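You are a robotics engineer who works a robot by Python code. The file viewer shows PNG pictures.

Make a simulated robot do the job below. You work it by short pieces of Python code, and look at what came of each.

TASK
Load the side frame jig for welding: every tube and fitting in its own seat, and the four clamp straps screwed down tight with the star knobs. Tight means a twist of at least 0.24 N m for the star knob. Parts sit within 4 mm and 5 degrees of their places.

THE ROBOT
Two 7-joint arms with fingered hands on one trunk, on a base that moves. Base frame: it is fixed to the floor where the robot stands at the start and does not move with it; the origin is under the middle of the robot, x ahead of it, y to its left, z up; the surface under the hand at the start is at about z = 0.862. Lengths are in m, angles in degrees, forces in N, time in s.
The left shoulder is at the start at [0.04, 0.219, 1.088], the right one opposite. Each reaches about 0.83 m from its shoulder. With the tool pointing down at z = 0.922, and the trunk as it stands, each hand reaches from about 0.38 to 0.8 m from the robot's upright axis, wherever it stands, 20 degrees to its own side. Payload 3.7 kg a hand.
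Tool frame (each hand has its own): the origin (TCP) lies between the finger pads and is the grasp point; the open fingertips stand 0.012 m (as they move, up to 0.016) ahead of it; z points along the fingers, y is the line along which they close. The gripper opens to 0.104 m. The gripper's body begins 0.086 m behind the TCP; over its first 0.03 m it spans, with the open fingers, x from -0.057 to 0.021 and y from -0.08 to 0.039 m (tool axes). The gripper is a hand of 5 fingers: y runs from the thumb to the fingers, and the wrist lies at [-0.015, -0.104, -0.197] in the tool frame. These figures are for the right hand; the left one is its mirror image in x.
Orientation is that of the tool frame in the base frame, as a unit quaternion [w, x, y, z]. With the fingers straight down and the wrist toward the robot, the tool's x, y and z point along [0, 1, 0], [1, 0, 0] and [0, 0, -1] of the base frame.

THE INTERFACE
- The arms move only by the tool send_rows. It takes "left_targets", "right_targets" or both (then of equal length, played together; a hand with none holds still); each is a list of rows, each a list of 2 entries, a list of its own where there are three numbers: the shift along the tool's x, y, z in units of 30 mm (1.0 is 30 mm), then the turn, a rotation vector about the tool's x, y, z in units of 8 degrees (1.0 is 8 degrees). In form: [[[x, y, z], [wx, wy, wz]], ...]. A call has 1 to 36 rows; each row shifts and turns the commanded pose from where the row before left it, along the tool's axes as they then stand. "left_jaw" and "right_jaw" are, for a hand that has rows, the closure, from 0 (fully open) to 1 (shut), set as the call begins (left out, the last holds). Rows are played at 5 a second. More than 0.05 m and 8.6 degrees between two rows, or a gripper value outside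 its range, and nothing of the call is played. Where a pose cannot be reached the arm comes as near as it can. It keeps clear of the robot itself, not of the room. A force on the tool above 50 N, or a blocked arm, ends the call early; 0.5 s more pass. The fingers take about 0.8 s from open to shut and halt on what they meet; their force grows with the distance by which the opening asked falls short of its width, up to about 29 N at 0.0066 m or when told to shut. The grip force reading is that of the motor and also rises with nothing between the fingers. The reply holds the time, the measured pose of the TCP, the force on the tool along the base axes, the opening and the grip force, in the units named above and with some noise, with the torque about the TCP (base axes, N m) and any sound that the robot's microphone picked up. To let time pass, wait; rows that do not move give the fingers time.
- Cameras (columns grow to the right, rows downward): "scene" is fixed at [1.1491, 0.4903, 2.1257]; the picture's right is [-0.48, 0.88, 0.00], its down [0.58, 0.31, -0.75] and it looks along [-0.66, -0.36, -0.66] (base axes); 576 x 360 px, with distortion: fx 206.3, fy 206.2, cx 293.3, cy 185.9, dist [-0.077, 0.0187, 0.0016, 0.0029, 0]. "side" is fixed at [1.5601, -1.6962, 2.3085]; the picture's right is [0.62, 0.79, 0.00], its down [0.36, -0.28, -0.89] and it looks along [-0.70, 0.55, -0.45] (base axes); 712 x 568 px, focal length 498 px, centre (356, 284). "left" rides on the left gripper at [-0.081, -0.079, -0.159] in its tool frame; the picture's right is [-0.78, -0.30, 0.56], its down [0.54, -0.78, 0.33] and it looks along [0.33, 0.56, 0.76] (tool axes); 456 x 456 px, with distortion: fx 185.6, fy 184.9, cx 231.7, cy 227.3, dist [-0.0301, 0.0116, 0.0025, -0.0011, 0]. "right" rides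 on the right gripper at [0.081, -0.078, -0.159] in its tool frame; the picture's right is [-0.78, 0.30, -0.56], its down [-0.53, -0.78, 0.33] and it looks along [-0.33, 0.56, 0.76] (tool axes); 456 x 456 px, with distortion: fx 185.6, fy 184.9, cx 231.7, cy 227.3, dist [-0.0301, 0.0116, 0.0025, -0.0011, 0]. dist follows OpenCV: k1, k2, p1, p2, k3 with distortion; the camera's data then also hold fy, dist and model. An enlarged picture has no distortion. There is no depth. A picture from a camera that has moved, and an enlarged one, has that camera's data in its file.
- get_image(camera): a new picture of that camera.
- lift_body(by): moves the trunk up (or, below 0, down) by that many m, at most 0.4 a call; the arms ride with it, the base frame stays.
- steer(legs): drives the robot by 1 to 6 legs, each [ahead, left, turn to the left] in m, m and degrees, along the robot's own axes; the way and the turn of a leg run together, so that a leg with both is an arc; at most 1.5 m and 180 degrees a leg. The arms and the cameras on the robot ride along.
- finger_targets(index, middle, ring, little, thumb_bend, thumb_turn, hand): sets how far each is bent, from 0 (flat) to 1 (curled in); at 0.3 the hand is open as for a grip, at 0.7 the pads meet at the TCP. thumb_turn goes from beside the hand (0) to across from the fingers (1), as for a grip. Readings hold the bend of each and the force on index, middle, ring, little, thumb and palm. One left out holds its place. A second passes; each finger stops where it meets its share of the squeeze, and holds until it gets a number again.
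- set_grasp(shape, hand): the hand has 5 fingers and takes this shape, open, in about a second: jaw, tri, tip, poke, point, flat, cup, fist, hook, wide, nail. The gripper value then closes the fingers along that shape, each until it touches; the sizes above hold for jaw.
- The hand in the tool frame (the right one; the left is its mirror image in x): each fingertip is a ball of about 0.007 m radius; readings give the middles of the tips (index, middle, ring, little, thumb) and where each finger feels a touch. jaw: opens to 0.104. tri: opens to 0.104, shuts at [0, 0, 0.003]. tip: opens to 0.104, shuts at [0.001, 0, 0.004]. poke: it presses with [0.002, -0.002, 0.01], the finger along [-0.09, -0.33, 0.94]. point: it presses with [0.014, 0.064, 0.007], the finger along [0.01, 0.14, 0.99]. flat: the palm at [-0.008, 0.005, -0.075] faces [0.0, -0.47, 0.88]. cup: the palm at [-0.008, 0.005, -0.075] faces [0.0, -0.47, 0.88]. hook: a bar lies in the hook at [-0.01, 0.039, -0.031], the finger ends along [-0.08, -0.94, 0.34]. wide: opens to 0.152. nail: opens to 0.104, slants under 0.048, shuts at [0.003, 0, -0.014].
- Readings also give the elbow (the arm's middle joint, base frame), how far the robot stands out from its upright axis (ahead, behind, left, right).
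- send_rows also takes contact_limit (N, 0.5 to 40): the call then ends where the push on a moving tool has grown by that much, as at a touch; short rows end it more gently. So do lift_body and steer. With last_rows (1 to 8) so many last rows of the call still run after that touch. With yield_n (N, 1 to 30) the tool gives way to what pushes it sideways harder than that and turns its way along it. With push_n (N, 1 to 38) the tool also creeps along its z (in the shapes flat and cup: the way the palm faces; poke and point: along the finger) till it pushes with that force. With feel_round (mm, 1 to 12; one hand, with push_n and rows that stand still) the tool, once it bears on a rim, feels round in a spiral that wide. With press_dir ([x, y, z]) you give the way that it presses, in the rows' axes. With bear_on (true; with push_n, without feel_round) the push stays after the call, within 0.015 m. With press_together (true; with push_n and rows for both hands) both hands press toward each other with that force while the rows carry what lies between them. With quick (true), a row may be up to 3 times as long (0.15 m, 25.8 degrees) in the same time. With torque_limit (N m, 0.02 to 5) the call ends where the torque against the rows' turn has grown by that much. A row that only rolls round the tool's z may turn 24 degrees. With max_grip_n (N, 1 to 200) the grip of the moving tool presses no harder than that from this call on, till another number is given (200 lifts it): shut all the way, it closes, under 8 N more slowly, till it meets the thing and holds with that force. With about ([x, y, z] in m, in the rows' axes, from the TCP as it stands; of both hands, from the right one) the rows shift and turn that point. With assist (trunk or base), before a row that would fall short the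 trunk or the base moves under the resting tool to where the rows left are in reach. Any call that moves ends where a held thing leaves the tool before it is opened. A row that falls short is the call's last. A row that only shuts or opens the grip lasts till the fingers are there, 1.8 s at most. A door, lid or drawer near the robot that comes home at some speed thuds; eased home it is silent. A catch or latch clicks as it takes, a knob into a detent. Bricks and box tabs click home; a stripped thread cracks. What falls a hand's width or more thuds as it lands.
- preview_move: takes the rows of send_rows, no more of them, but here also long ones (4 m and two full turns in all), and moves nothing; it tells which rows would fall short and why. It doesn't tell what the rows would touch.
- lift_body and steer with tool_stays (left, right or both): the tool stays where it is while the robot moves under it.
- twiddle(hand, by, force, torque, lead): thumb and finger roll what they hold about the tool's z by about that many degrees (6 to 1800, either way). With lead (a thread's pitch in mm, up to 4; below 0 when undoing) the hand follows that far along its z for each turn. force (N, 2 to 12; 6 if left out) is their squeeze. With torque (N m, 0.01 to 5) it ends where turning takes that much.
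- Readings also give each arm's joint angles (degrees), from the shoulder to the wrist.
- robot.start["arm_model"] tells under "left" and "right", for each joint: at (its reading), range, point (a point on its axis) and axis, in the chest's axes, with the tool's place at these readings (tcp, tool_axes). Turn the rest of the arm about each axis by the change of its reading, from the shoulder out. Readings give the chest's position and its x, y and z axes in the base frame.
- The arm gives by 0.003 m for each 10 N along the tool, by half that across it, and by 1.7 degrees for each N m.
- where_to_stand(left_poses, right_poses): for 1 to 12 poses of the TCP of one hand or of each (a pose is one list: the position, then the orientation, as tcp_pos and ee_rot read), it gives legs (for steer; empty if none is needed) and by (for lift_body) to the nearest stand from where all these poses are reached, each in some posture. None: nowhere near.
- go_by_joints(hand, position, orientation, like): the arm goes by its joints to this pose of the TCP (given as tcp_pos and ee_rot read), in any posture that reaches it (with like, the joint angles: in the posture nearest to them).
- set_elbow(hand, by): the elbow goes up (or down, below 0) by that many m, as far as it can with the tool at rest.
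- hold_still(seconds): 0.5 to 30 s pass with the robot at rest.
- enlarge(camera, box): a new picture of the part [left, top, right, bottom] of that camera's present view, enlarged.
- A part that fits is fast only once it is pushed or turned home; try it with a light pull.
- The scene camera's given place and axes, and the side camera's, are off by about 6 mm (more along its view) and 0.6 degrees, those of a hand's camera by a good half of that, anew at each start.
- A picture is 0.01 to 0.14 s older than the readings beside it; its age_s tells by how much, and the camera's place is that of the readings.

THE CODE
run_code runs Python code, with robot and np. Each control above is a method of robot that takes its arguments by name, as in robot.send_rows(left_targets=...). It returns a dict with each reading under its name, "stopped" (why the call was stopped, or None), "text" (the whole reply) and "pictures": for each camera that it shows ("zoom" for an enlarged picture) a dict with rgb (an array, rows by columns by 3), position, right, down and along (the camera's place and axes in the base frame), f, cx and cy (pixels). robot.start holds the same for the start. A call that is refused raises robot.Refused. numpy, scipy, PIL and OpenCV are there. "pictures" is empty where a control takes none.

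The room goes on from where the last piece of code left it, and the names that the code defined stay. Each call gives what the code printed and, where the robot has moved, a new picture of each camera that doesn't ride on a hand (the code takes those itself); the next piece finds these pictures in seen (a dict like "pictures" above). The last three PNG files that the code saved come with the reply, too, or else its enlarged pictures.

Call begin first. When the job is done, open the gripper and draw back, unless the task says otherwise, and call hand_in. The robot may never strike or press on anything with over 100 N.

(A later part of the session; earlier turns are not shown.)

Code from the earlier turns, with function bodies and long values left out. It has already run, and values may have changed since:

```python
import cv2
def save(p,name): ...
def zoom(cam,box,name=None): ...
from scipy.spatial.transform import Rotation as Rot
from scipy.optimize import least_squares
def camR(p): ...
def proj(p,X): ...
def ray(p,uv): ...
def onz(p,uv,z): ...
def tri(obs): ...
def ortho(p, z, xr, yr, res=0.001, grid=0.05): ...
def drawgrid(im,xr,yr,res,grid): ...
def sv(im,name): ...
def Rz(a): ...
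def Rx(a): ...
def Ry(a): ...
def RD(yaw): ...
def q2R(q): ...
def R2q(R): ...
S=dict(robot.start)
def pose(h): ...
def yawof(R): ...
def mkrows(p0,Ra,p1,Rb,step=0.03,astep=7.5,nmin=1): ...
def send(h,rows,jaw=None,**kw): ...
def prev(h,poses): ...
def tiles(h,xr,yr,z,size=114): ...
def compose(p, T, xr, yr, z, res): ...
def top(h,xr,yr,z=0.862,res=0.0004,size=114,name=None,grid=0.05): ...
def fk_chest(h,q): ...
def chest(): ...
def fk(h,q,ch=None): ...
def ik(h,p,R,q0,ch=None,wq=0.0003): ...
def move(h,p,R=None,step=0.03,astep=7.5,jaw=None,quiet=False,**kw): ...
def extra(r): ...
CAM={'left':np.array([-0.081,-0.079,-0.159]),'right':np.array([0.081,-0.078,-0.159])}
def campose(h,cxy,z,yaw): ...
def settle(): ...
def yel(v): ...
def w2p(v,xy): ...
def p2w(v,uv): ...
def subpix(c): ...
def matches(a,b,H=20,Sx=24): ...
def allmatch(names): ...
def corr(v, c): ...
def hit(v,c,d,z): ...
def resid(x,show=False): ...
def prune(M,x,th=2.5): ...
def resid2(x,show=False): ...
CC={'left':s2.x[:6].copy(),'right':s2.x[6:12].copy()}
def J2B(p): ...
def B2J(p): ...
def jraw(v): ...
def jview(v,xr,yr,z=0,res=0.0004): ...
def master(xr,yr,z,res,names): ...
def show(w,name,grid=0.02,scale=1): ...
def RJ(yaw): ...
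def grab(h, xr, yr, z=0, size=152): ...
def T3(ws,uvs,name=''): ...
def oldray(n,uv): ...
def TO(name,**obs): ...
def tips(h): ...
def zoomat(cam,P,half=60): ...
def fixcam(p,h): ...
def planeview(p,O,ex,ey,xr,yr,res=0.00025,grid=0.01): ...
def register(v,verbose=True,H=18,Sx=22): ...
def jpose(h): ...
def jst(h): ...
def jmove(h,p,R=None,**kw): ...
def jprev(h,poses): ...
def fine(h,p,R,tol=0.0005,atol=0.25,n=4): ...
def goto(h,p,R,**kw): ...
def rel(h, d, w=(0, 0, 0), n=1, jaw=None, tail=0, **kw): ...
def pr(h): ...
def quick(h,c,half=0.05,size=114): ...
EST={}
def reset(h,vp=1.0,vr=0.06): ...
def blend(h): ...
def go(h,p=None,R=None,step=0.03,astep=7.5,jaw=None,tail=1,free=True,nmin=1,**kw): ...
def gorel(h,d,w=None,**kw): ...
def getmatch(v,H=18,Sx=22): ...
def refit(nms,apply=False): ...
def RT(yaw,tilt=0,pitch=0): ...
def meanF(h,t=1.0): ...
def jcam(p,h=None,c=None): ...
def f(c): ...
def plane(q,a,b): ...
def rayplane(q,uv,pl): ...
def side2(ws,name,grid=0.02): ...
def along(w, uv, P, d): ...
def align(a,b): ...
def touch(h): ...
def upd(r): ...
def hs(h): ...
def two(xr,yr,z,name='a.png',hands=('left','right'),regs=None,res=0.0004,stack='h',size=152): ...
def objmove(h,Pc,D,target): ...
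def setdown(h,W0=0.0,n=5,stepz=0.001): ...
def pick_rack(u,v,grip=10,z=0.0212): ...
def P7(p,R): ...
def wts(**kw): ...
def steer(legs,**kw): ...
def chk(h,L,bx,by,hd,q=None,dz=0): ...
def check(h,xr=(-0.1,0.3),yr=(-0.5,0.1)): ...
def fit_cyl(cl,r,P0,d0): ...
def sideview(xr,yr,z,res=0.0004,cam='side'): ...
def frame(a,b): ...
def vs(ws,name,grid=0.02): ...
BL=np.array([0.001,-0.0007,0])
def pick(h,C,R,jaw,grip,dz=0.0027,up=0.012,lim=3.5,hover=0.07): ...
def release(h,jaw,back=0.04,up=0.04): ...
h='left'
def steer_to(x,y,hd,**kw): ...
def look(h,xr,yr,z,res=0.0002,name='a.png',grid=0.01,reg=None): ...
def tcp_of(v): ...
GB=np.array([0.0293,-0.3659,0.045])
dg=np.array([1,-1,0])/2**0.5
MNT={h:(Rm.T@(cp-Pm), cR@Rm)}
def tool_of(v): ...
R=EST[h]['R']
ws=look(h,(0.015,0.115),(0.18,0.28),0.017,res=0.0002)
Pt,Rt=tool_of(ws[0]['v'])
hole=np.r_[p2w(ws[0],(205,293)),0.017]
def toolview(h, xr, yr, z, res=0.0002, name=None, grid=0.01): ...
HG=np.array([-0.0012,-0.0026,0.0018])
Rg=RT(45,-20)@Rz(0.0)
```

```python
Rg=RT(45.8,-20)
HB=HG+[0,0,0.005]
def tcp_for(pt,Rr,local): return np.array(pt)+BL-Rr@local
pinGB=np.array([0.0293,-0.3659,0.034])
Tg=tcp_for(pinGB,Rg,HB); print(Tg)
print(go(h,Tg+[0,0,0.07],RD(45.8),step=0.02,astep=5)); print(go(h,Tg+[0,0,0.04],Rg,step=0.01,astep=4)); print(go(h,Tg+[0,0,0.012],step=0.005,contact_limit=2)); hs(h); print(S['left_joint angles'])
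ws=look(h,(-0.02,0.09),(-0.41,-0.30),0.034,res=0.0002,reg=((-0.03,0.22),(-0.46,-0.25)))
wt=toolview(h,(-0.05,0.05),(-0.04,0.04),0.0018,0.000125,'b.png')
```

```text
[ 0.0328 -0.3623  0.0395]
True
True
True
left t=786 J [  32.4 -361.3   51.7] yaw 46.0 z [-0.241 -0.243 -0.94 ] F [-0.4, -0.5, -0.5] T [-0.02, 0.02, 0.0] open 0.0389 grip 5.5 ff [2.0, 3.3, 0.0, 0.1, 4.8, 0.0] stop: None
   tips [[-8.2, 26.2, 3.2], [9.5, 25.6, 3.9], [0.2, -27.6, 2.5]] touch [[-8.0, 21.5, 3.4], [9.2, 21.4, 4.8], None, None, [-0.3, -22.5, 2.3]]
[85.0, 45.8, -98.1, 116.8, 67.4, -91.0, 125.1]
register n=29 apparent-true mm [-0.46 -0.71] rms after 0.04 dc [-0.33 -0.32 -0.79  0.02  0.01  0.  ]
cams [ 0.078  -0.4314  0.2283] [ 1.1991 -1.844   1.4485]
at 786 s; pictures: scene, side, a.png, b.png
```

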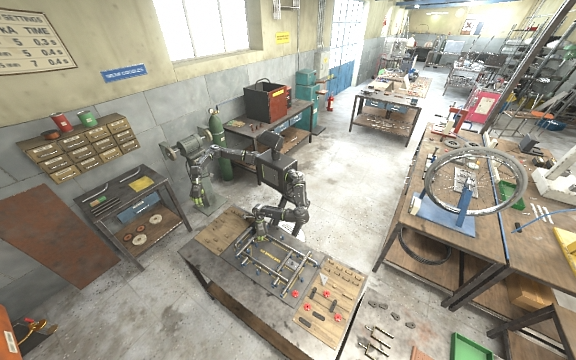

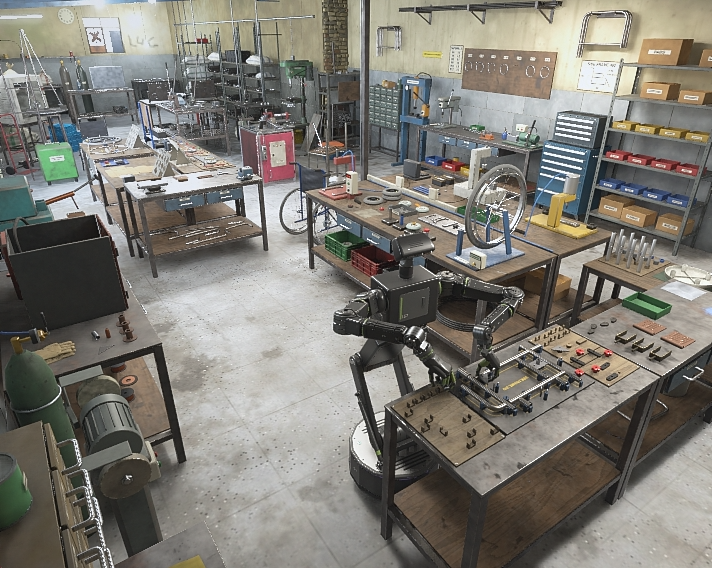

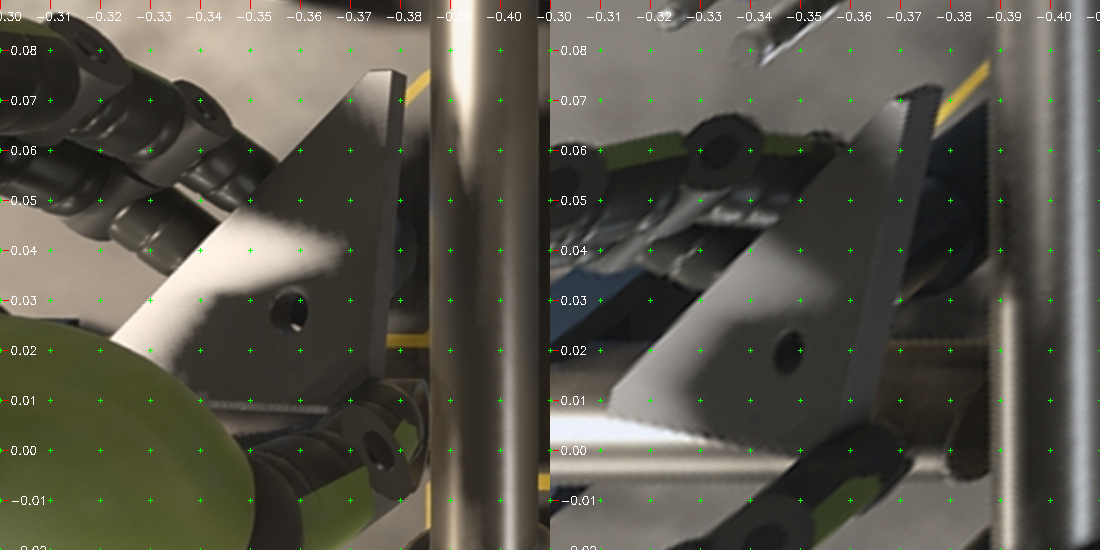

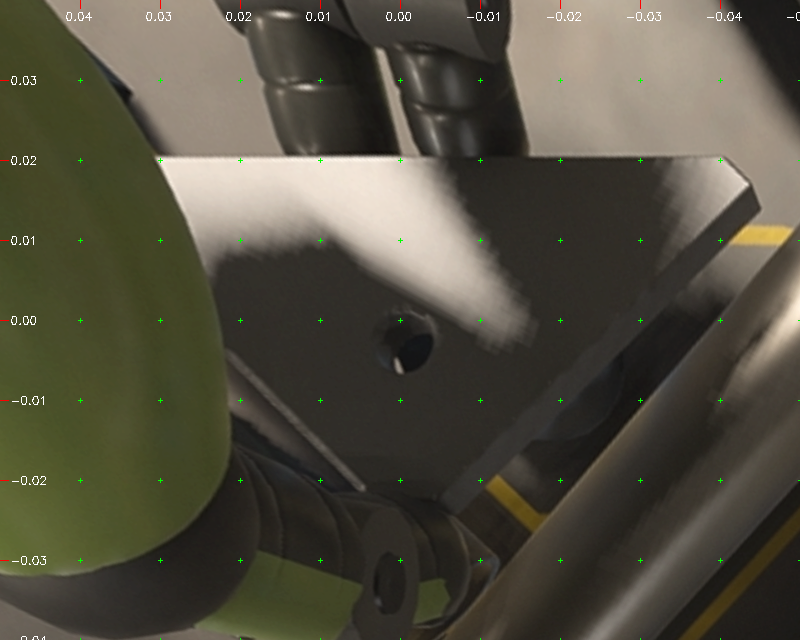

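```python
Pt,Rt=tool_of(ws[0]['v']); print(Pt,yawof(Rt))
# gusset model in its own frame (x lateral, y toward hypotenuse, z down), origin at hole top
a=0.0168; Lg=0.0613; s2=2**0.5
def ab(A,B): return np.array([((A-a)-(B-a))/s2,((A-a)+(B-a))/s2,0])
GP=np.array([ab(0.006,0),ab(Lg,0),ab(Lg,0.005),ab(0.005,Lg),ab(0,Lg),ab(0,0.006)])
def w2p(w,X):
    o=w['position']; X=np.atleast_2d(X); z=w['z'] if 'z' in w else None
    Y=o+(X-o)*((o[2]-z)/(o[2]-X[:,2]))[:,None]
    return np.c_[(w['yr'][1]-Y[:,1])/w['res'],(w['xr'][1]-Y[:,0])/w['res']]
print(ws[0].keys())
def gam(im,g=0.6): return (255*(im/255.)**g).astype(np.uint8)
def overlay(ws,polys,name,g=0.65,sc=1):
    L=[]
    for w in ws:
        im=gam(w['rgb']).copy()
        if sc!=1: im=cv2.resize(im,None,fx=sc,fy=sc,interpolation=cv2.INTER_CUBIC)
        for P_,col in polys:
            uv=w2p(w,P_)*sc; cv2.polylines(im,[np.round(uv*16).astype(np.int32)],True,col,1,cv2.LINE_AA,4)
        L.append(im)
    sv(np.hstack(L),name)
th=np.linspace(0,2*np.pi,25)[:-1]
def circ(c,r): return np.array(c)+r*np.c_[np.cos(th),np.sin(th),0*th]
Hh=T3(ws,[(289,311),(238,352)],'hole top'); print('in tool',Rt.T@(Hh-Pt))
def gpolys(H,Rr): return [(H+GP@Rr.T,(0,255,0)),(H+(GP+[0,0,0.005])@Rr.T,(255,255,0)),(H+circ([0,0,0],0.004)@Rr.T,(0,255,0))]
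try: overlay(ws,gpolys(Hh,Rt)+[(circ(pinGB,0.001),(255,0,0))],'a.png',sc=1.4)
except Exception as e: print(e)
```

```text
[ 0.034  -0.3619  0.0522] 45.94485986246676
dict_keys(['rgb', 'position', 'right', 'down', 'along', 'f', 'cx', 'cy', 'xr', 'yr', 'res', 'z', 'raw', 'Rcam', 'hand', 'v'])
hole top   [  31.7 -363.3   48.7] res [0.2 0.2]
in tool [ 0.0007 -0.0012  0.0042]
at 786 s; pictures: a.png
```

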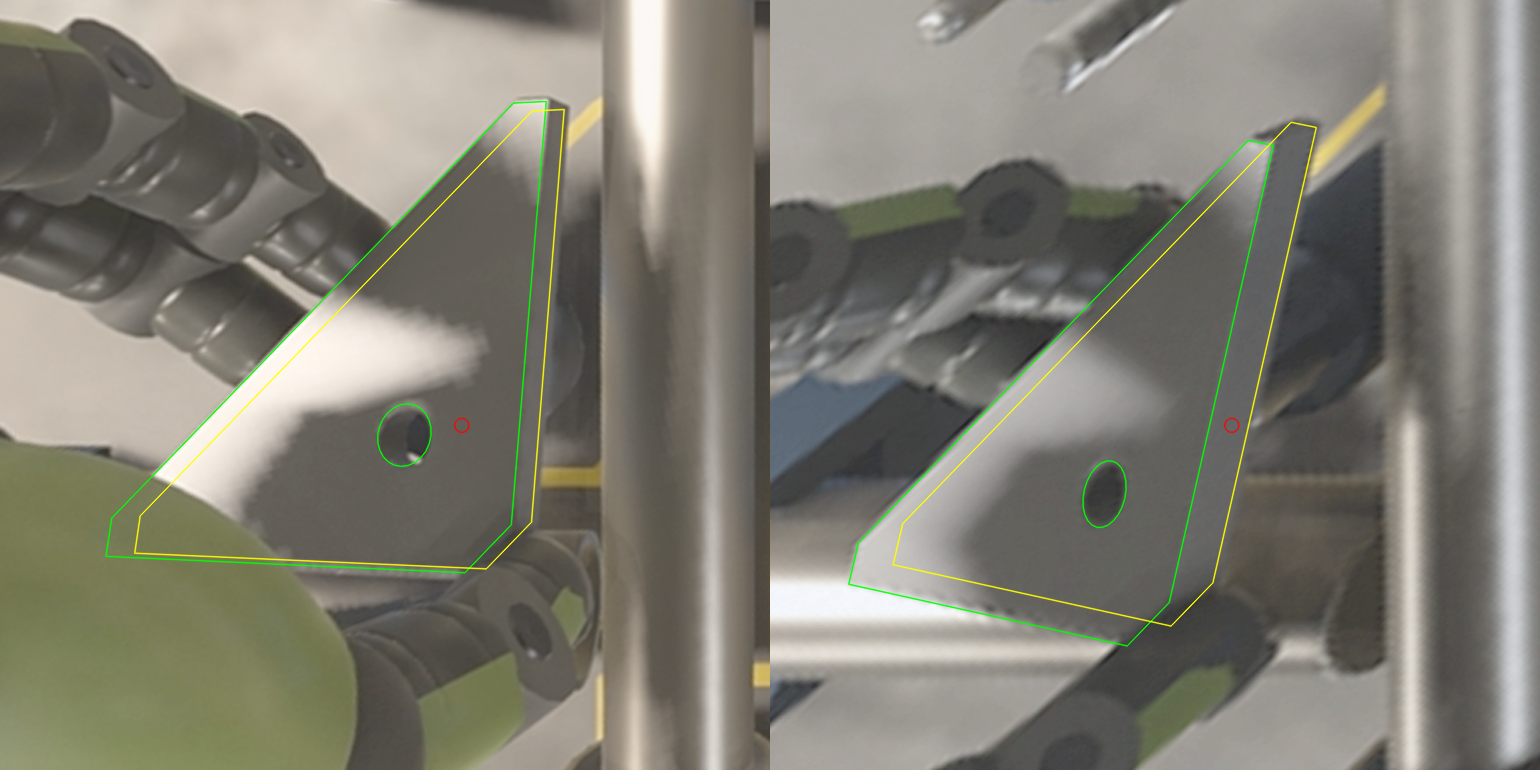

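```python
gorel(h,[-0.0015,-0.0012,-0.003],step=0.002,free=False); hs(h)
ok=gorel(h,[0,0,-0.012],step=0.001,free=False,contact_limit=1.8); hs(h); print(ok,meanF(h,1))
ws=look(h,(-0.01,0.08),(-0.40,-0.31),0.034,res=0.00016,reg=((-0.03,0.22),(-0.46,-0.25)))
Pt,Rt=tool_of(ws[0]['v']); print(Pt,yawof(Rt))
overlay(ws,gpolys(Pt+Rt@np.array([0.0002,-0.0016,0.0035]),Rt)+[(circ(pinGB,0.001),(255,0,0))],'a.png',sc=1.3)
```

```text
left t=787 J [  32.1 -361.4   49.2] yaw 45.9 z [-0.239 -0.244 -0.94 ] F [-0.3, -0.1, -1.4] T [0.01, 0.0, 0.0] open 0.0389 grip 5.8 ff [2.0, 3.2, 0.1, 0.0, 4.7, 0.0] stop: None
   tips [[-8.2, 26.2, 3.2], [9.5, 25.6, 3.9], [0.2, -27.6, 2.5]] touch [[-7.6, 20.7, 3.1], [8.5, 20.8, 4.3], None, None, [0.0, -22.0, 2.6]]
NOTE: stopped in row 10 (left hand): the force on the tool changed by as much as was asked; the commanded pose now lies on the row's line, as far along as the tool got
left t=790 J [  31.  -362.4   40.7] yaw 45.9 z [-0.239 -0.244 -0.94 ] F [0.0, 0.9, -0.4] T [-0.03, 0.03, 0.0] open 0.0389 grip 5.7 ff [2.2, 3.5, 0.0, 0.1, 4.7, 0.1] stop: stopped in row 10 (left hand): the force on the tool changed by as much as was asked; the commanded pose now lies on the row's line, as far along as the tool got
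   tips [[-7.3, 25.9, 4.1], [9.5, 25.6, 3.9], [0.2, -27.6, 2.5]] touch [[-8.3, 21.3, 4.3], [9.5, 20.3, 4.8], None, None, [0.1, -22.1, 2.3]]
False [ 0.63  0.58 -0.3 ]
register n=30 apparent-true mm [-1.41 -0.96] rms after 0.04 dc [-0.35 -1.49 -0.42  0.    0.02 -0.06]
cams [ 0.0766 -0.4324  0.2181] [ 1.1991 -1.844   1.4485]
[ 0.0327 -0.3627  0.0421] 45.93484472368608
at 791 s; pictures: scene, side, a.png
```

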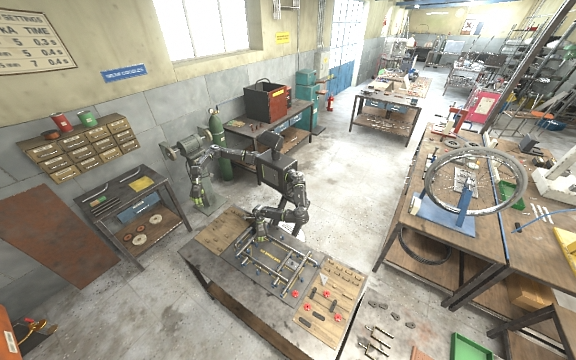

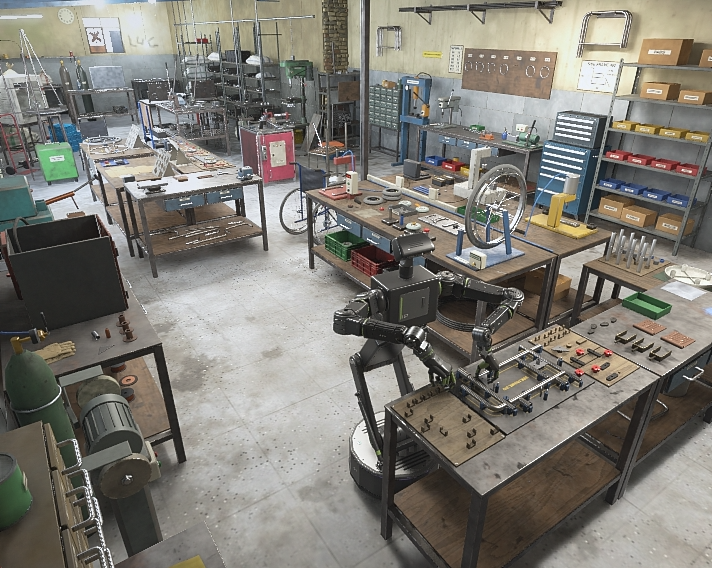

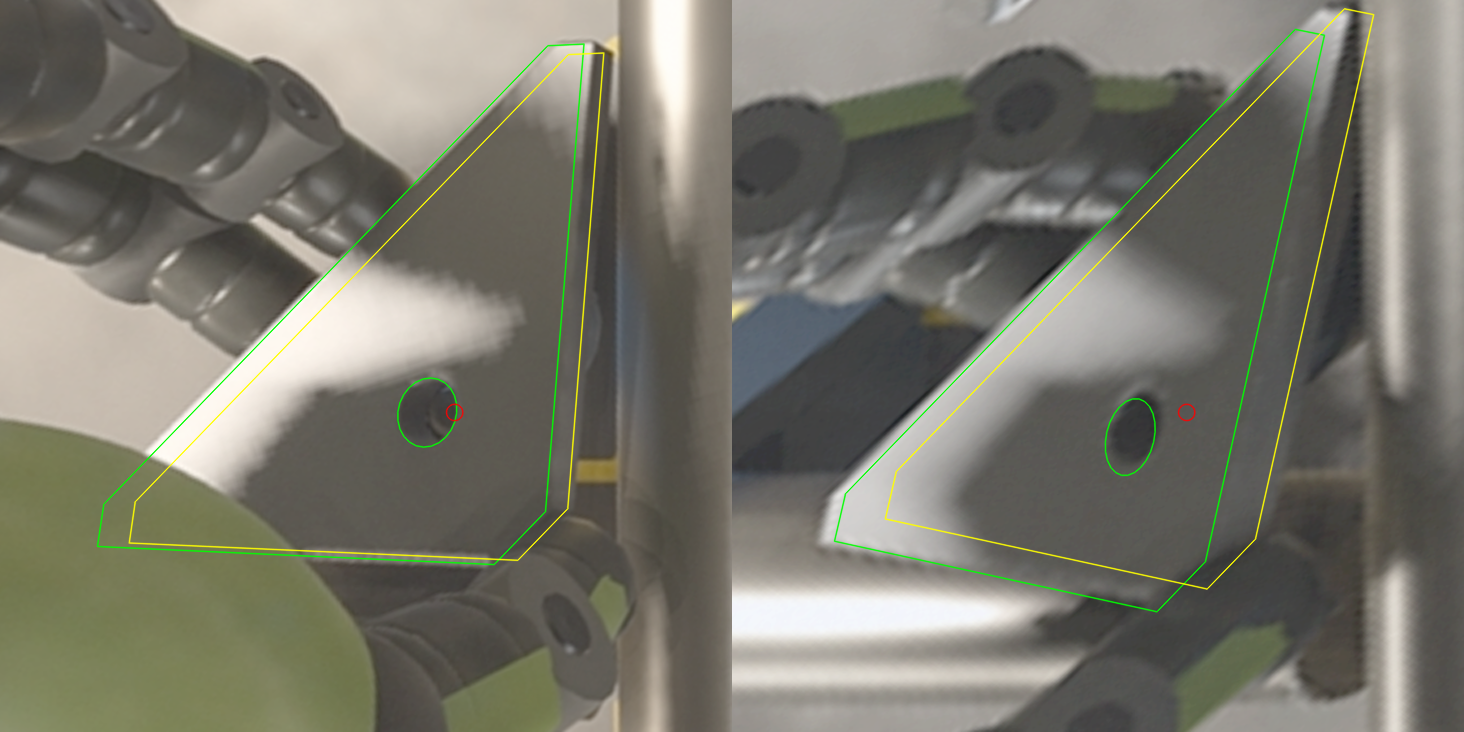

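```python
T3(ws,[(427/1.3,410/1.3),(403/1.3,425/1.3)],'hole top')
r=go(h,jaw=0.53,tail=4); hs(h); print(extra(S) if False else S['text'][-300:])
ws=look(h,(-0.01,0.08),(-0.40,-0.31),0.0295,res=0.00016,reg=((-0.03,0.22),(-0.46,-0.25)))
overlay(ws,gpolys(np.r_[pinGB[:2],0.0295],RD(45))+[(circ(pinGB,0.001),(255,0,0))],'a.png',sc=1.3)
```

```text
hole top   [  30.7 -363.9   37.9] res [0.3 0.3]
left t=792 J [  30.9 -362.7   40.8] yaw 45.9 z [-0.239 -0.244 -0.94 ] F [-0.1, 0.0, -1.0] T [0.02, -0.04, 0.04] open 0.0484 grip 0.1 ff [0.1, 0.0, 0.0, 0.0, 0.0, 0.0] stop: None
   tips [[-8.1, 30.9, 4.3], [9.3, 31.1, 3.9], [-0.7, -33.3, 2.6]] touch [None, None, None, None, None]
bout the tool's z of: [80.0, -70.0]
trunk travel left (down, up): [-0.442, 0.029]
robot x, y, heading: [0.0492, -0.2471, -9.9]
stands out: [0.638, 0.312, 0.497, 0.505]
chest position: [0.0512, -0.2479, 1.2044]
chest axes: [[0.9852, -0.1716, -0.0027], [0.1716, 0.9852, 0.0002], [0.0027, -0.0007, 1.0]]
register n=31 apparent-true mm [-1.32 -0.89] rms after 0.05 dc [-0.35 -1.38 -0.31  0.01  0.02 -0.08]
cams [ 0.0764 -0.4327  0.2181] [ 1.1991 -1.844   1.4485]
at 792 s; pictures: scene, side, a.png
```

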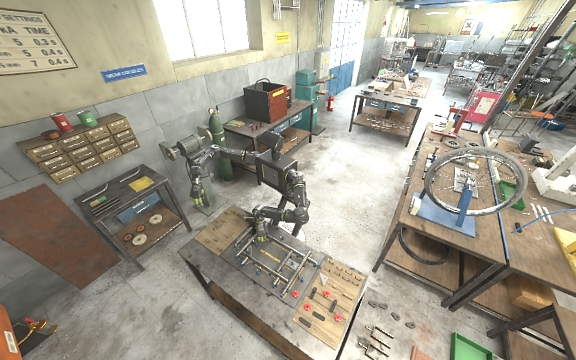

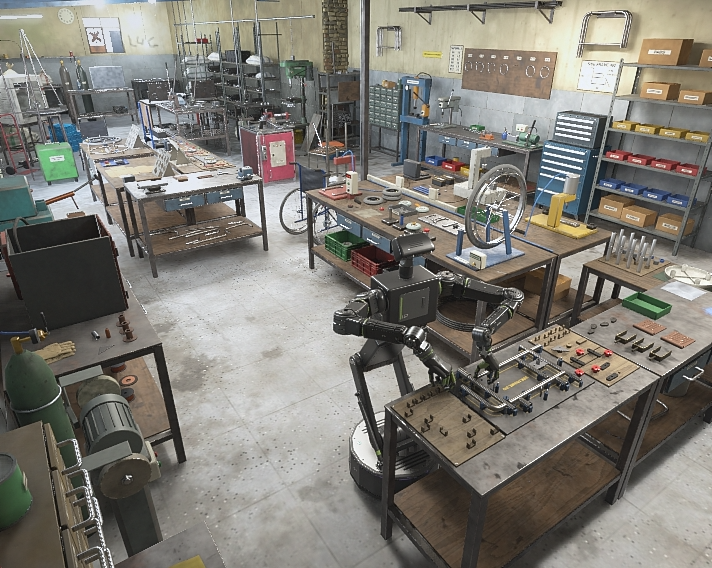

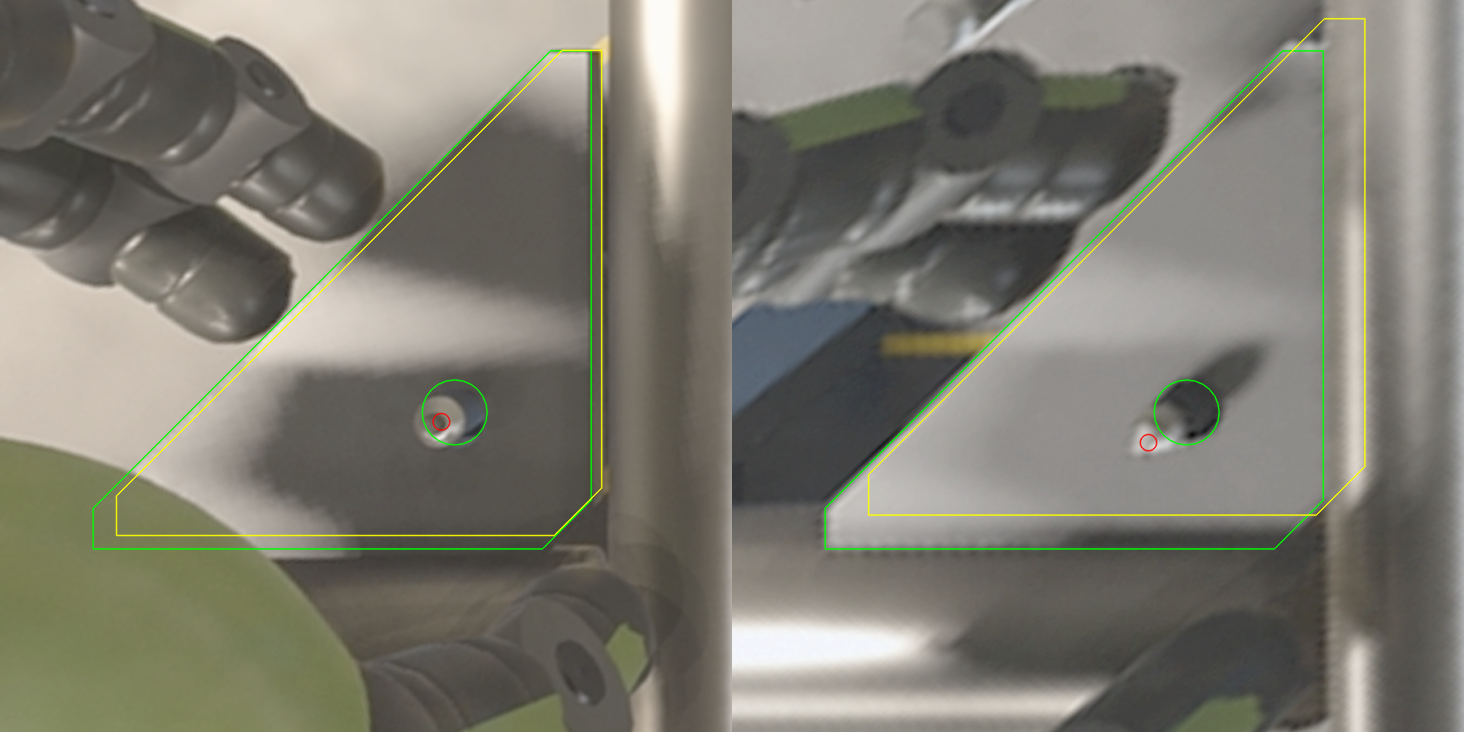

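```python
gorel(h,[0.001,0.001,0.012],step=0.003,contact_limit=2.5); gorel(h,[0,0,0.04],step=0.01); hs(h)
print(go(h,[0.05,-0.20,0.12],RD(20),astep=6))
steer_to(0.045,0.15,-30); hs(h)
T_=np.array([0.0563,0.1654,0.0188])+0.0018*dg
print(jprev(h,[(T_+[0,0,0.09],RD(-45)),(T_,RD(-45))]))
print(go(h,T_+[0,0,0.09],RD(-45),jaw=0.46)); go(h,T_+[0,0,0.025],step=0.01); hs(h)
print(go(h,T_,step=0.0035,contact_limit=2.5)); hs(h); print(S['left_joint angles'],S['left_elbow'])
wt=toolview(h,(-0.05,0.05),(-0.04,0.04),0.0018,0.000125,'b.png')
```

```text
left t=795 J [  32.  -361.1   94.8] yaw 45.9 z [-0.237 -0.244 -0.94 ] F [-0.9, 0.0, 0.1] T [-0.01, -0.01, 0.02] open 0.0484 grip 0.2 ff [0.1, 0.1, 0.0, 0.0, 0.1, 0.0] stop: None
   tips [[-8.1, 30.9, 4.3], [9.3, 31.1, 3.9], [-0.7, -33.3, 2.6]] touch [None, None, None, None, None]
True
steer:  [0.0484, 0.148, -30.4]
left t=802 J [ 94.1  19.9 121.3] yaw -0.1 z [ 0.003  0.    -1.   ] F [-0.6, 0.3, -0.6] T [-0.03, 0.01, 0.0] open 0.0487 grip 0.1 ff [0.0, 0.0, 0.1, 0.1, 0.1, 0.0] stop: None
   tips [[-8.1, 30.9, 4.3], [9.3, 31.1, 3.9], [-0.7, -33.3, 2.6]] touch [None, None, None, None, None]
every row is in reach
True
left t=807 J [ 58.3 164.2  45.1] yaw -44.7 z [-0.003  0.001 -1.   ] F [0.2, -0.3, -0.9] T [0.03, -0.01, -0.03] open 0.0549 grip 0.1 ff [0.0, 0.1, 0.0, 0.0, 0.0, 0.1] stop: None
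   tips [[-8.0, 35.2, 3.9], [9.9, 34.6, 4.1], [0.0, -36.1, 3.4]] touch [None, None, None, None, None]
True
left t=809 J [ 58.4 165.6  18.9] yaw -44.7 z [-0.004  0.    -1.   ] F [0.1, -0.5, -0.8] T [0.0, -0.04, 0.0] open 0.0549 grip 0.0 ff [0.0, 0.0, 0.0, 0.0, 0.0, 0.0] stop: None
   tips [[-8.0, 35.2, 3.9], [9.9, 34.6, 4.1], [0.0, -36.1, 3.4]] touch [None, None, None, None, None]
[82.2, 108.1, -109.0, 115.9, 91.0, -29.2, -16.4] [0.2688, 0.6209, 1.2052]
at 809 s; pictures: scene, side, b.png
```

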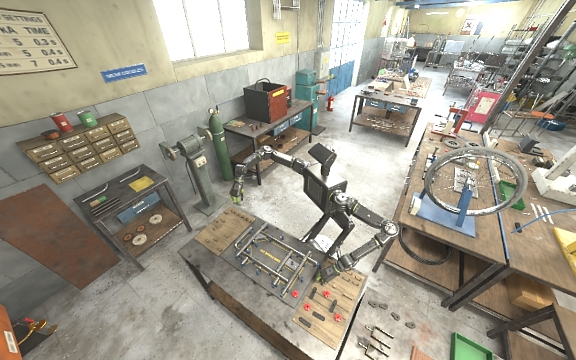

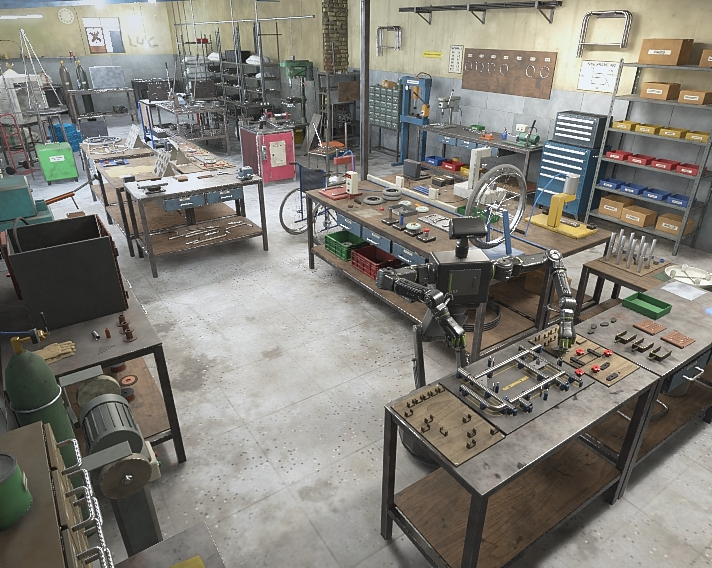

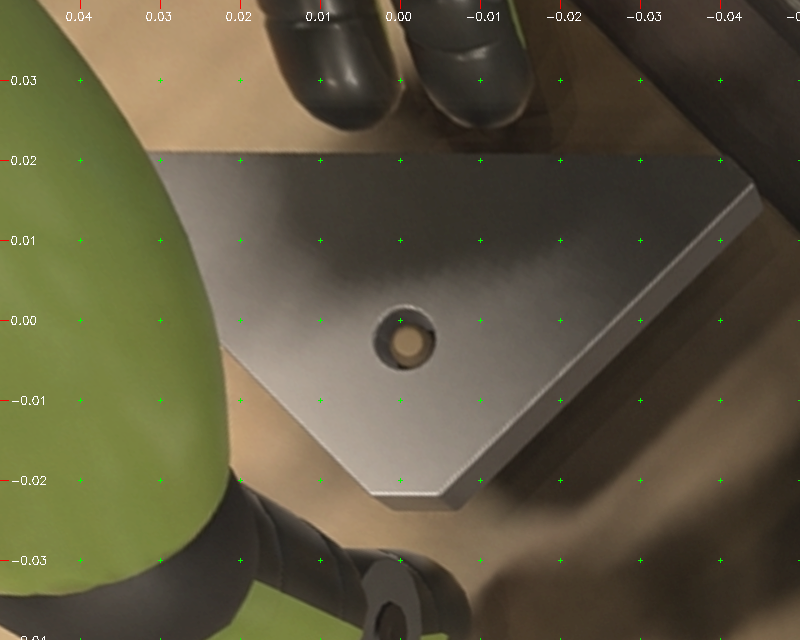

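```python
go(h,jaw=0.52,tail=2); go(h,jaw=1,tail=4,max_grip_n=4); hs(h); go(h,jaw=1,tail=2,max_grip_n=5.5)
gorel(h,[0,0,0.012],step=0.002,free=False); print(meanF(h,1)); hs(h)
if 0.035<S['left_opening']<0.043:
    gorel(h,[0,0,0.09],step=0.012); 
    print(go(h,[0.12,0.03,0.125],RD(0),step=0.02,astep=5)); hs(h)
    steer_to(0.045,-0.42,2); hs(h); hs('right')
    Rg=RT(135,-20); pinGT=np.array([0.1706,-0.3658,0.034])
    Tg=np.array(pinGT)-Rg@np.array([-0.0003,-0.002,0.0075]); print(Tg)
    print(jprev(h,[(Tg+[0,0,0.07],RD(80)),(Tg+[0,0,0.05],RT(135,-5)),(Tg+[0,0,0.04],Rg),(Tg,Rg)]))
wt=toolview(h,(-0.05,0.05),(-0.04,0.04),0.0018,0.000125,'b.png')
```

```text
left t=811 J [ 58.5 165.3  19.3] yaw -44.7 z [-0.003  0.001 -1.   ] F [0.6, 0.4, -0.2] T [0.0, 0.01, 0.0] open 0.0403 grip 3.7 ff [1.5, 2.0, 0.1, 0.0, 3.3, 0.0] stop: None
   tips [[-9.1, 26.4, 3.7], [8.6, 26.1, 4.4], [0.3, -28.7, 3.4]] touch [[-8.9, 20.5, 3.9], [9.3, 20.4, 3.6], None, None, [0.1, -22.5, 2.4]]
[-0.04  0.17 -1.  ]
left t=814 J [ 58.  163.5  31.4] yaw -44.7 z [-0.003  0.001 -1.   ] F [0.9, 0.5, -1.0] T [-0.03, 0.03, 0.03] open 0.0397 grip 5.9 ff [2.5, 2.3, 0.1, 0.1, 4.6, 0.0] stop: None
   tips [[-9.1, 26.1, 2.8], [8.6, 26.1, 4.4], [0.0, -28.2, 3.3]] touch [[-8.7, 21.1, 4.2], [9.0, 21.3, 4.3], None, None, [-0.2, -22.0, 2.9]]
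True
left t=819 J [119.2  28.2 126.7] yaw -0.5 z [ 0.001 -0.001 -1.   ] F [-0.4, 0.3, -1.1] T [0.01, -0.02, 0.02] open 0.0384 grip 5.9 ff [2.0, 2.8, 0.0, 0.1, 4.8, 0.0] stop: None
   tips [[-9.1, 26.1, 2.8], [8.6, 26.1, 4.4], [0.0, -28.2, 3.3]] touch [[-9.4, 21.1, 4.0], [9.2, 20.5, 3.9], None, None, [0.1, -21.4, 3.4]]
steer:  [0.0401, -0.4237, 3.5]
left t=824 J [  -7.8 -259.6  126.2] yaw 33.2 z [ 0.001 -0.003 -1.   ] F [0.1, -0.1, -1.1] T [-0.05, 0.01, 0.0] open 0.0393 grip 6.3 ff [2.3, 2.6, 0.0, 0.0, 4.9, 0.0] stop: None
   tips [[-9.1, 26.1, 2.8], [10.2, 25.7, 4.0], [0.0, -28.2, 3.3]] touch [[-8.7, 20.9, 3.9], [9.4, 21.2, 3.7], None, None, [0.3, -22.7, 2.4]]
right t=824 J [ 203.9 -799.7  259.9] yaw 48.9 z [ 0.003  0.001 -1.   ] F [-0.5, -0.1, 0.2] T [-0.02, 0.02, 0.0] open 0.0317 grip 0.1 ff [0.1, 0.0, 0.0, 0.0, 0.0, 0.0] stop: None
   tips [[9.0, 22.3, 3.6], [-8.7, 24.2, 3.7], [0.1, -24.8, 2.7]] touch [None, None, None, None, None]
[ 0.1672 -0.3629  0.0404]
every row is in reach
at 824 s; pictures: scene, side, b.png
```

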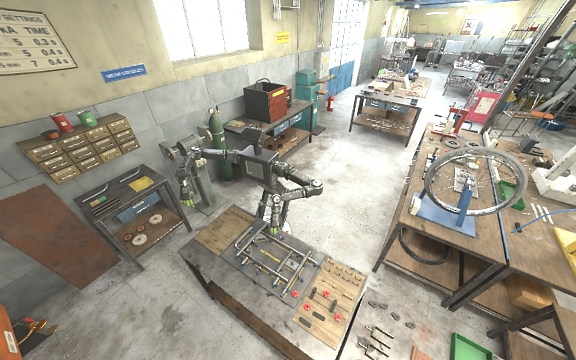

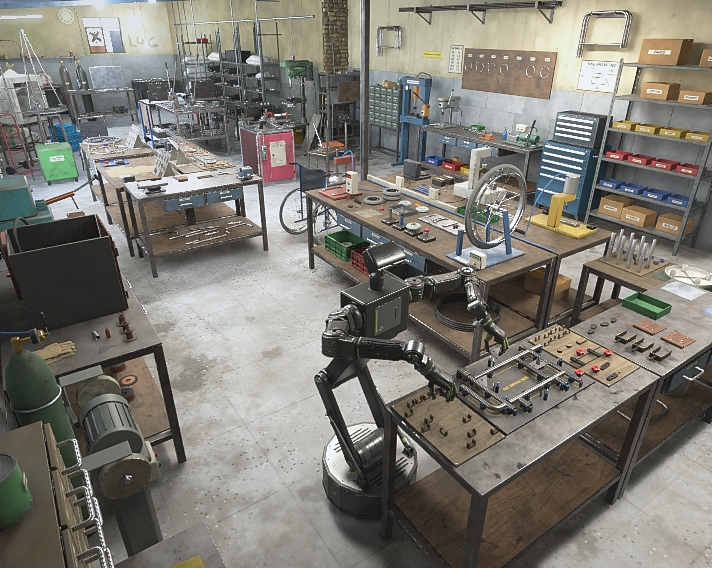

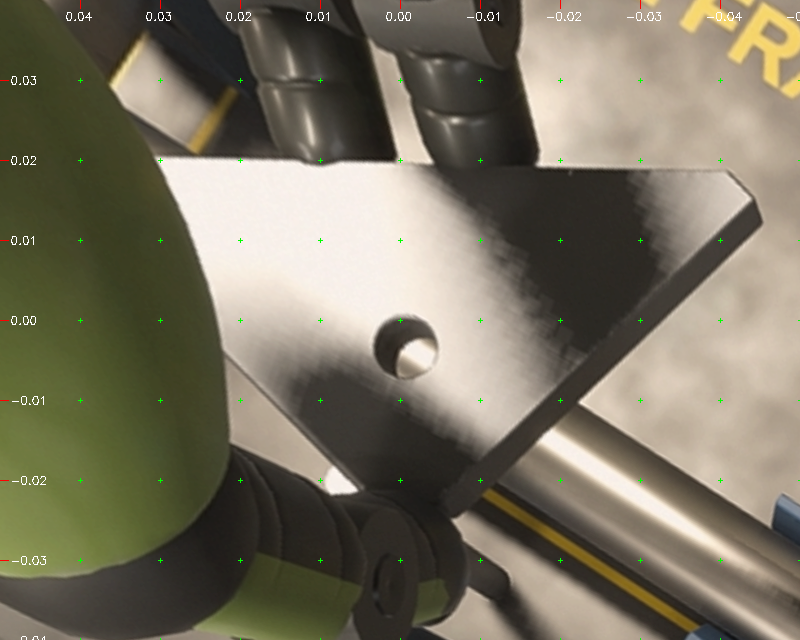

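```python
Rg=RT(136.2,-20); Tg=pinGT-Rg@np.array([0.0,-0.0025,0.008])+[0,0,0.0005]; print(Tg)
print(go(h,Tg+[0,0,0.075],RD(80),step=0.02,astep=5)); print(go(h,Tg+[0,0,0.055],RT(136.2,-5),step=0.01,astep=5)); print(go(h,Tg+[0,0,0.04],Rg,step=0.01,astep=4)); print(go(h,Tg+[0,0,0.010],step=0.005,contact_limit=2)); hs(h); print(S['left_joint angles'],S['left_elbow'])
ws=look(h,(0.115,0.215),(-0.405,-0.305),0.034,res=0.00018,reg=((-0.03,0.24),(-0.46,-0.25)))
Pt,Rt=tool_of(ws[0]['v']); print(Pt,yawof(Rt))
overlay(ws,gpolys(Pt+Rt@np.array([0.0,-0.0025,0.003]),Rt@Rz(1.2))+[(circ(pinGT,0.001),(255,0,0))],'a.png',sc=1.3)
```

```text
[ 0.1669 -0.3623  0.0412]
True
True
True
True
left t=834 J [ 166.9 -362.8   52.7] yaw 136.4 z [ 0.245 -0.236 -0.94 ] F [0.3, 0.1, -0.8] T [-0.02, -0.03, 0.01] open 0.0372 grip 5.2 ff [2.8, 2.3, 0.0, 0.1, 4.8, 0.1] stop: None
   tips [[-9.1, 26.1, 2.8], [8.9, 26.9, 5.5], [-0.1, -28.1, 2.8]] touch [[-9.6, 21.2, 3.9], [8.4, 20.8, 3.6], None, None, [0.1, -22.0, 3.8]]
[82.1, 24.4, -84.2, 53.7, 76.4, -103.5, 158.0] [0.3562, -0.0728, 1.1498]
register n=25 apparent-true mm [-0.55 -3.19] rms after 0.03 dc [ 1.1  -2.87 -0.38  0.02  0.02  0.07]
cams [ 0.2362 -0.3155  0.2289] [ 1.1991 -1.844   1.4485]
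[ 0.1671 -0.36    0.0528] 136.33882791780067
at 835 s; pictures: scene, side, a.png
```

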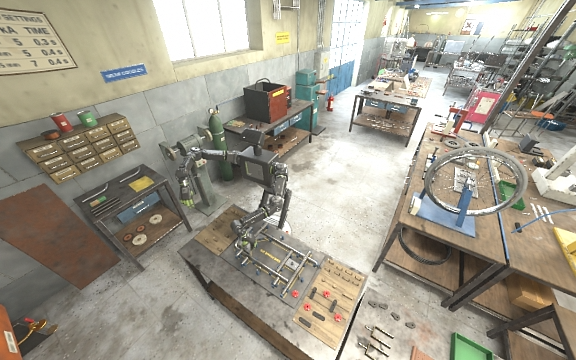

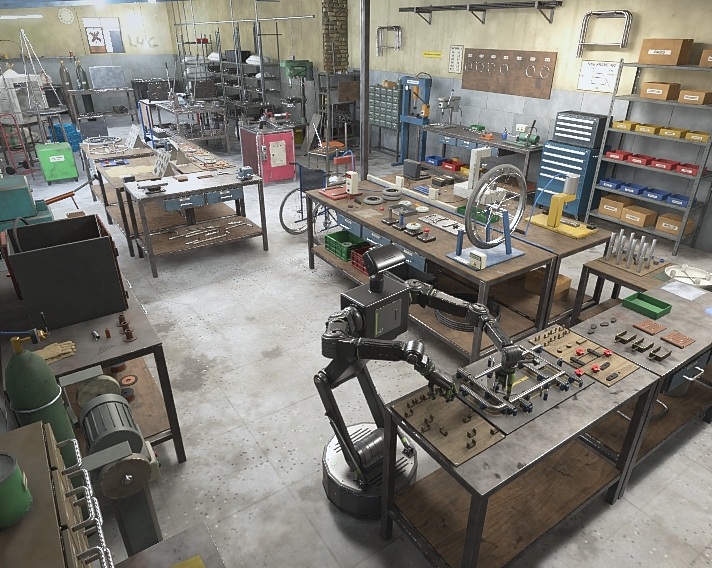

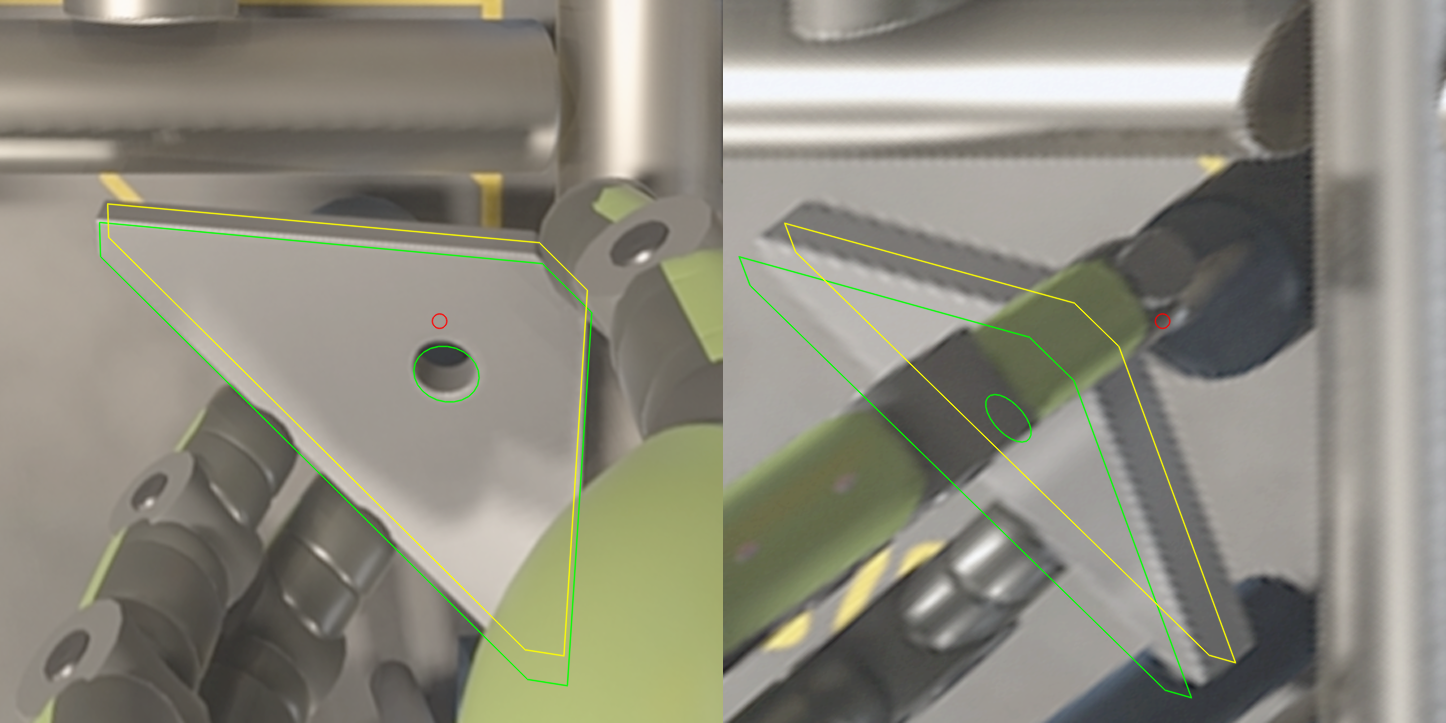

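```python
def fitpose(obs,P0,R0_,wr=1.0):
    def f(x):
        Rr=R0_@Rot.from_rotvec(np.radians(x[3:])).as_matrix(); P=P0+x[:3]*1e-3; e=[]
        for w,loc,uv in obs: e+=list((w2p(w,P+Rr@np.array(loc))[0]-np.array(uv))*w['res']*1e3)
        return np.r_[np.array(e)/0.3,x[3:]/2.0*wr]
    s=least_squares(f,np.zeros(6)); x=s.x; print('fit',x.round(2),'res',(s.fun[:-3]*0.3).round(1))
    return P0+x[:3]*1e-3,R0_@Rot.from_rotvec(np.radians(x[3:])).as_matrix()
dz5=np.array([0,0,0.005]); k=1/1.3
# which model tip is along the rail (leftmost in picture)?
H0=Pt+Rt@np.array([0.0,-0.0025,0.003]); print([w2p(ws[0],H0+Rt@g)[0].round()*1.3 for g in GP])
obs=[(ws[0],[0,0,0],np.array((444,367))*k),(ws[0],GP[4],np.array((98,219))*k),(ws[0],GP[3],np.array((98,256))*k),(ws[0],GP[4]+dz5,np.array((104,202))*k),
     (ws[1],GP[4],np.array((38,238))*k),(ws[1],GP[4]+dz5,np.array((83,201))*k),(ws[1],GP[1],np.array((480,681))*k),(ws[1],GP[1]+dz5,np.array((529,645))*k)]
Hh,Rr=fitpose(obs,H0,Rt@Rz(1.2)); print(Hh,Hh+Rr@dz5,yawof(Rr),Rr[:,2])
overlay(ws,gpolys(Hh,Rr)+[(circ(pinGT,0.001),(255,0,0))],'a.png',sc=1.3)
```

```text
[array([588.9, 309.4]), array([574.6, 683.8]), array([534.3, 678.6]), array([ 98.8, 262.6]), array([ 96.2, 228.8]), array([539.5, 261.3])]
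fit [ 0.8   0.34 -1.15  2.85  0.93 -2.02] res [-0.4 -0.4 -0.3 -0.2  0.  -0.7  0.2 -0.4  0.1  0.4  0.2  0.9  0.4  0.2 -0.1  0.3]
[ 0.1703 -0.362   0.0497] [ 0.1717 -0.3634  0.0451] 136.99559078364896 [ 0.269  -0.2794 -0.9217]
at 835 s; pictures: a.png
```

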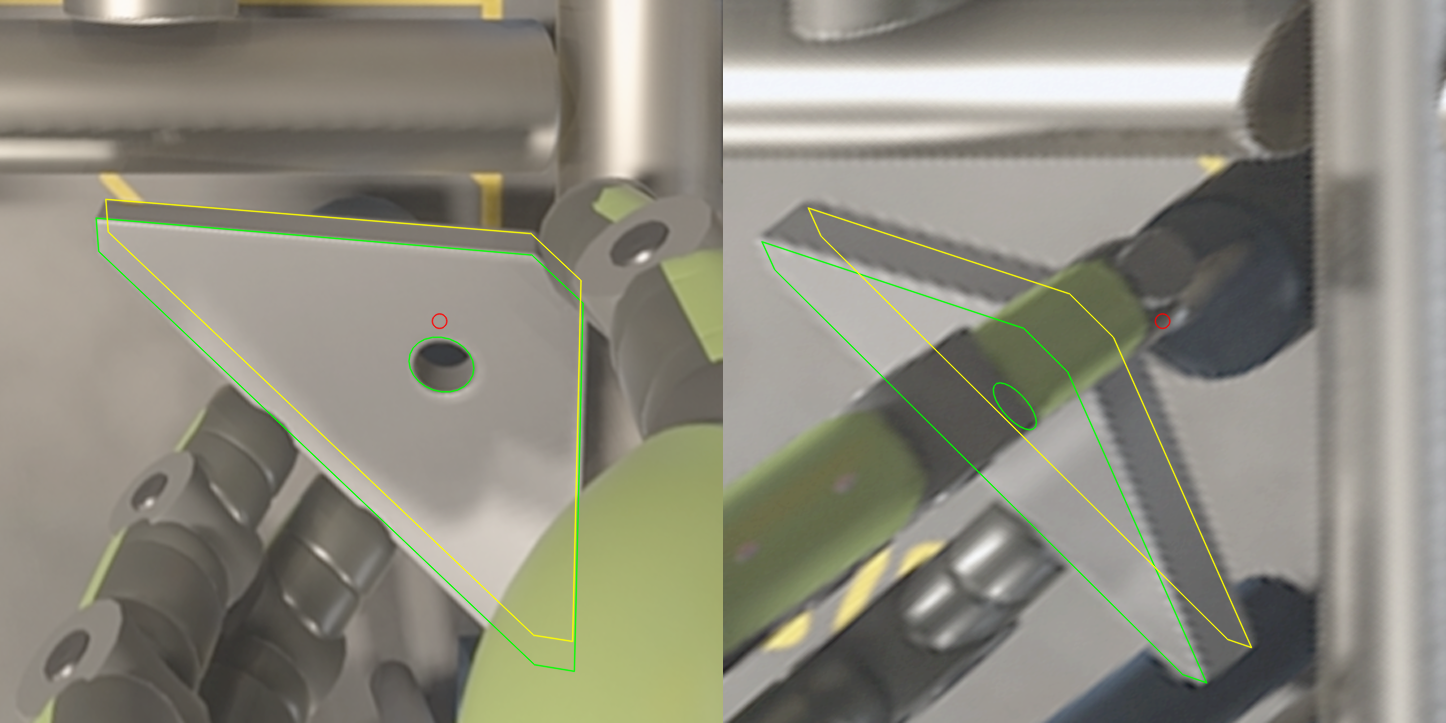

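```python
gorel(h,[-0.001,-0.0018,-0.002],step=0.002,free=False); hs(h)
ok=gorel(h,[0,0,-0.007],step=0.001,free=False,contact_limit=1.8); hs(h); print(ok,meanF(h,1))
ws=look(h,(0.125,0.205),(-0.395,-0.315),0.034,res=0.00014,reg=((-0.03,0.24),(-0.46,-0.25)))
Pt2,Rt2=tool_of(ws[0]['v']); print(Pt2,yawof(Rt2))
H2=Pt2+Rt2@Rt.T@(Hh-Pt); print(H2)
overlay(ws,gpolys(H2,Rt2@Rt.T@Rr)+[(circ(pinGT,0.001),(255,0,0))],'a.png',sc=1.3)
```

```text
left t=835 J [ 166.3 -363.6   50.3] yaw 136.5 z [ 0.245 -0.236 -0.94 ] F [0.5, -0.9, -1.3] T [-0.02, -0.03, 0.01] open 0.0394 grip 5.6 ff [2.5, 2.8, 0.0, 0.0, 4.9, 0.1] stop: None
   tips [[-9.1, 26.1, 2.8], [9.8, 26.4, 4.1], [1.0, -27.9, 3.7]] touch [[-9.0, 20.9, 4.0], [8.8, 20.3, 4.4], None, None, [0.9, -21.4, 2.1]]
left t=837 J [ 165.2 -364.2   42.8] yaw 136.4 z [ 0.245 -0.236 -0.94 ] F [-0.2, 0.7, -1.1] T [0.04, 0.0, -0.04] open 0.0392 grip 4.8 ff [2.5, 2.7, 0.1, 0.0, 4.8, 0.0] stop: None
   tips [[-9.1, 26.1, 2.8], [9.8, 26.4, 4.1], [1.0, -27.9, 3.7]] touch [[-9.1, 21.1, 3.8], [9.3, 21.3, 3.5], None, None, [0.2, -22.2, 2.8]]
True [-0.01  0.13 -1.09]
register n=25 apparent-true mm [-0.74 -2.05] rms after 0.03 dc [ 0.96 -1.77 -0.31  0.01  0.01  0.11]
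cams [ 0.2353 -0.3172  0.2198] [ 1.1991 -1.844   1.4485]
[ 0.1662 -0.3616  0.0437] 136.33441783794598
[ 0.1694 -0.3636  0.0406]
at 838 s; pictures: scene, side, a.png
```

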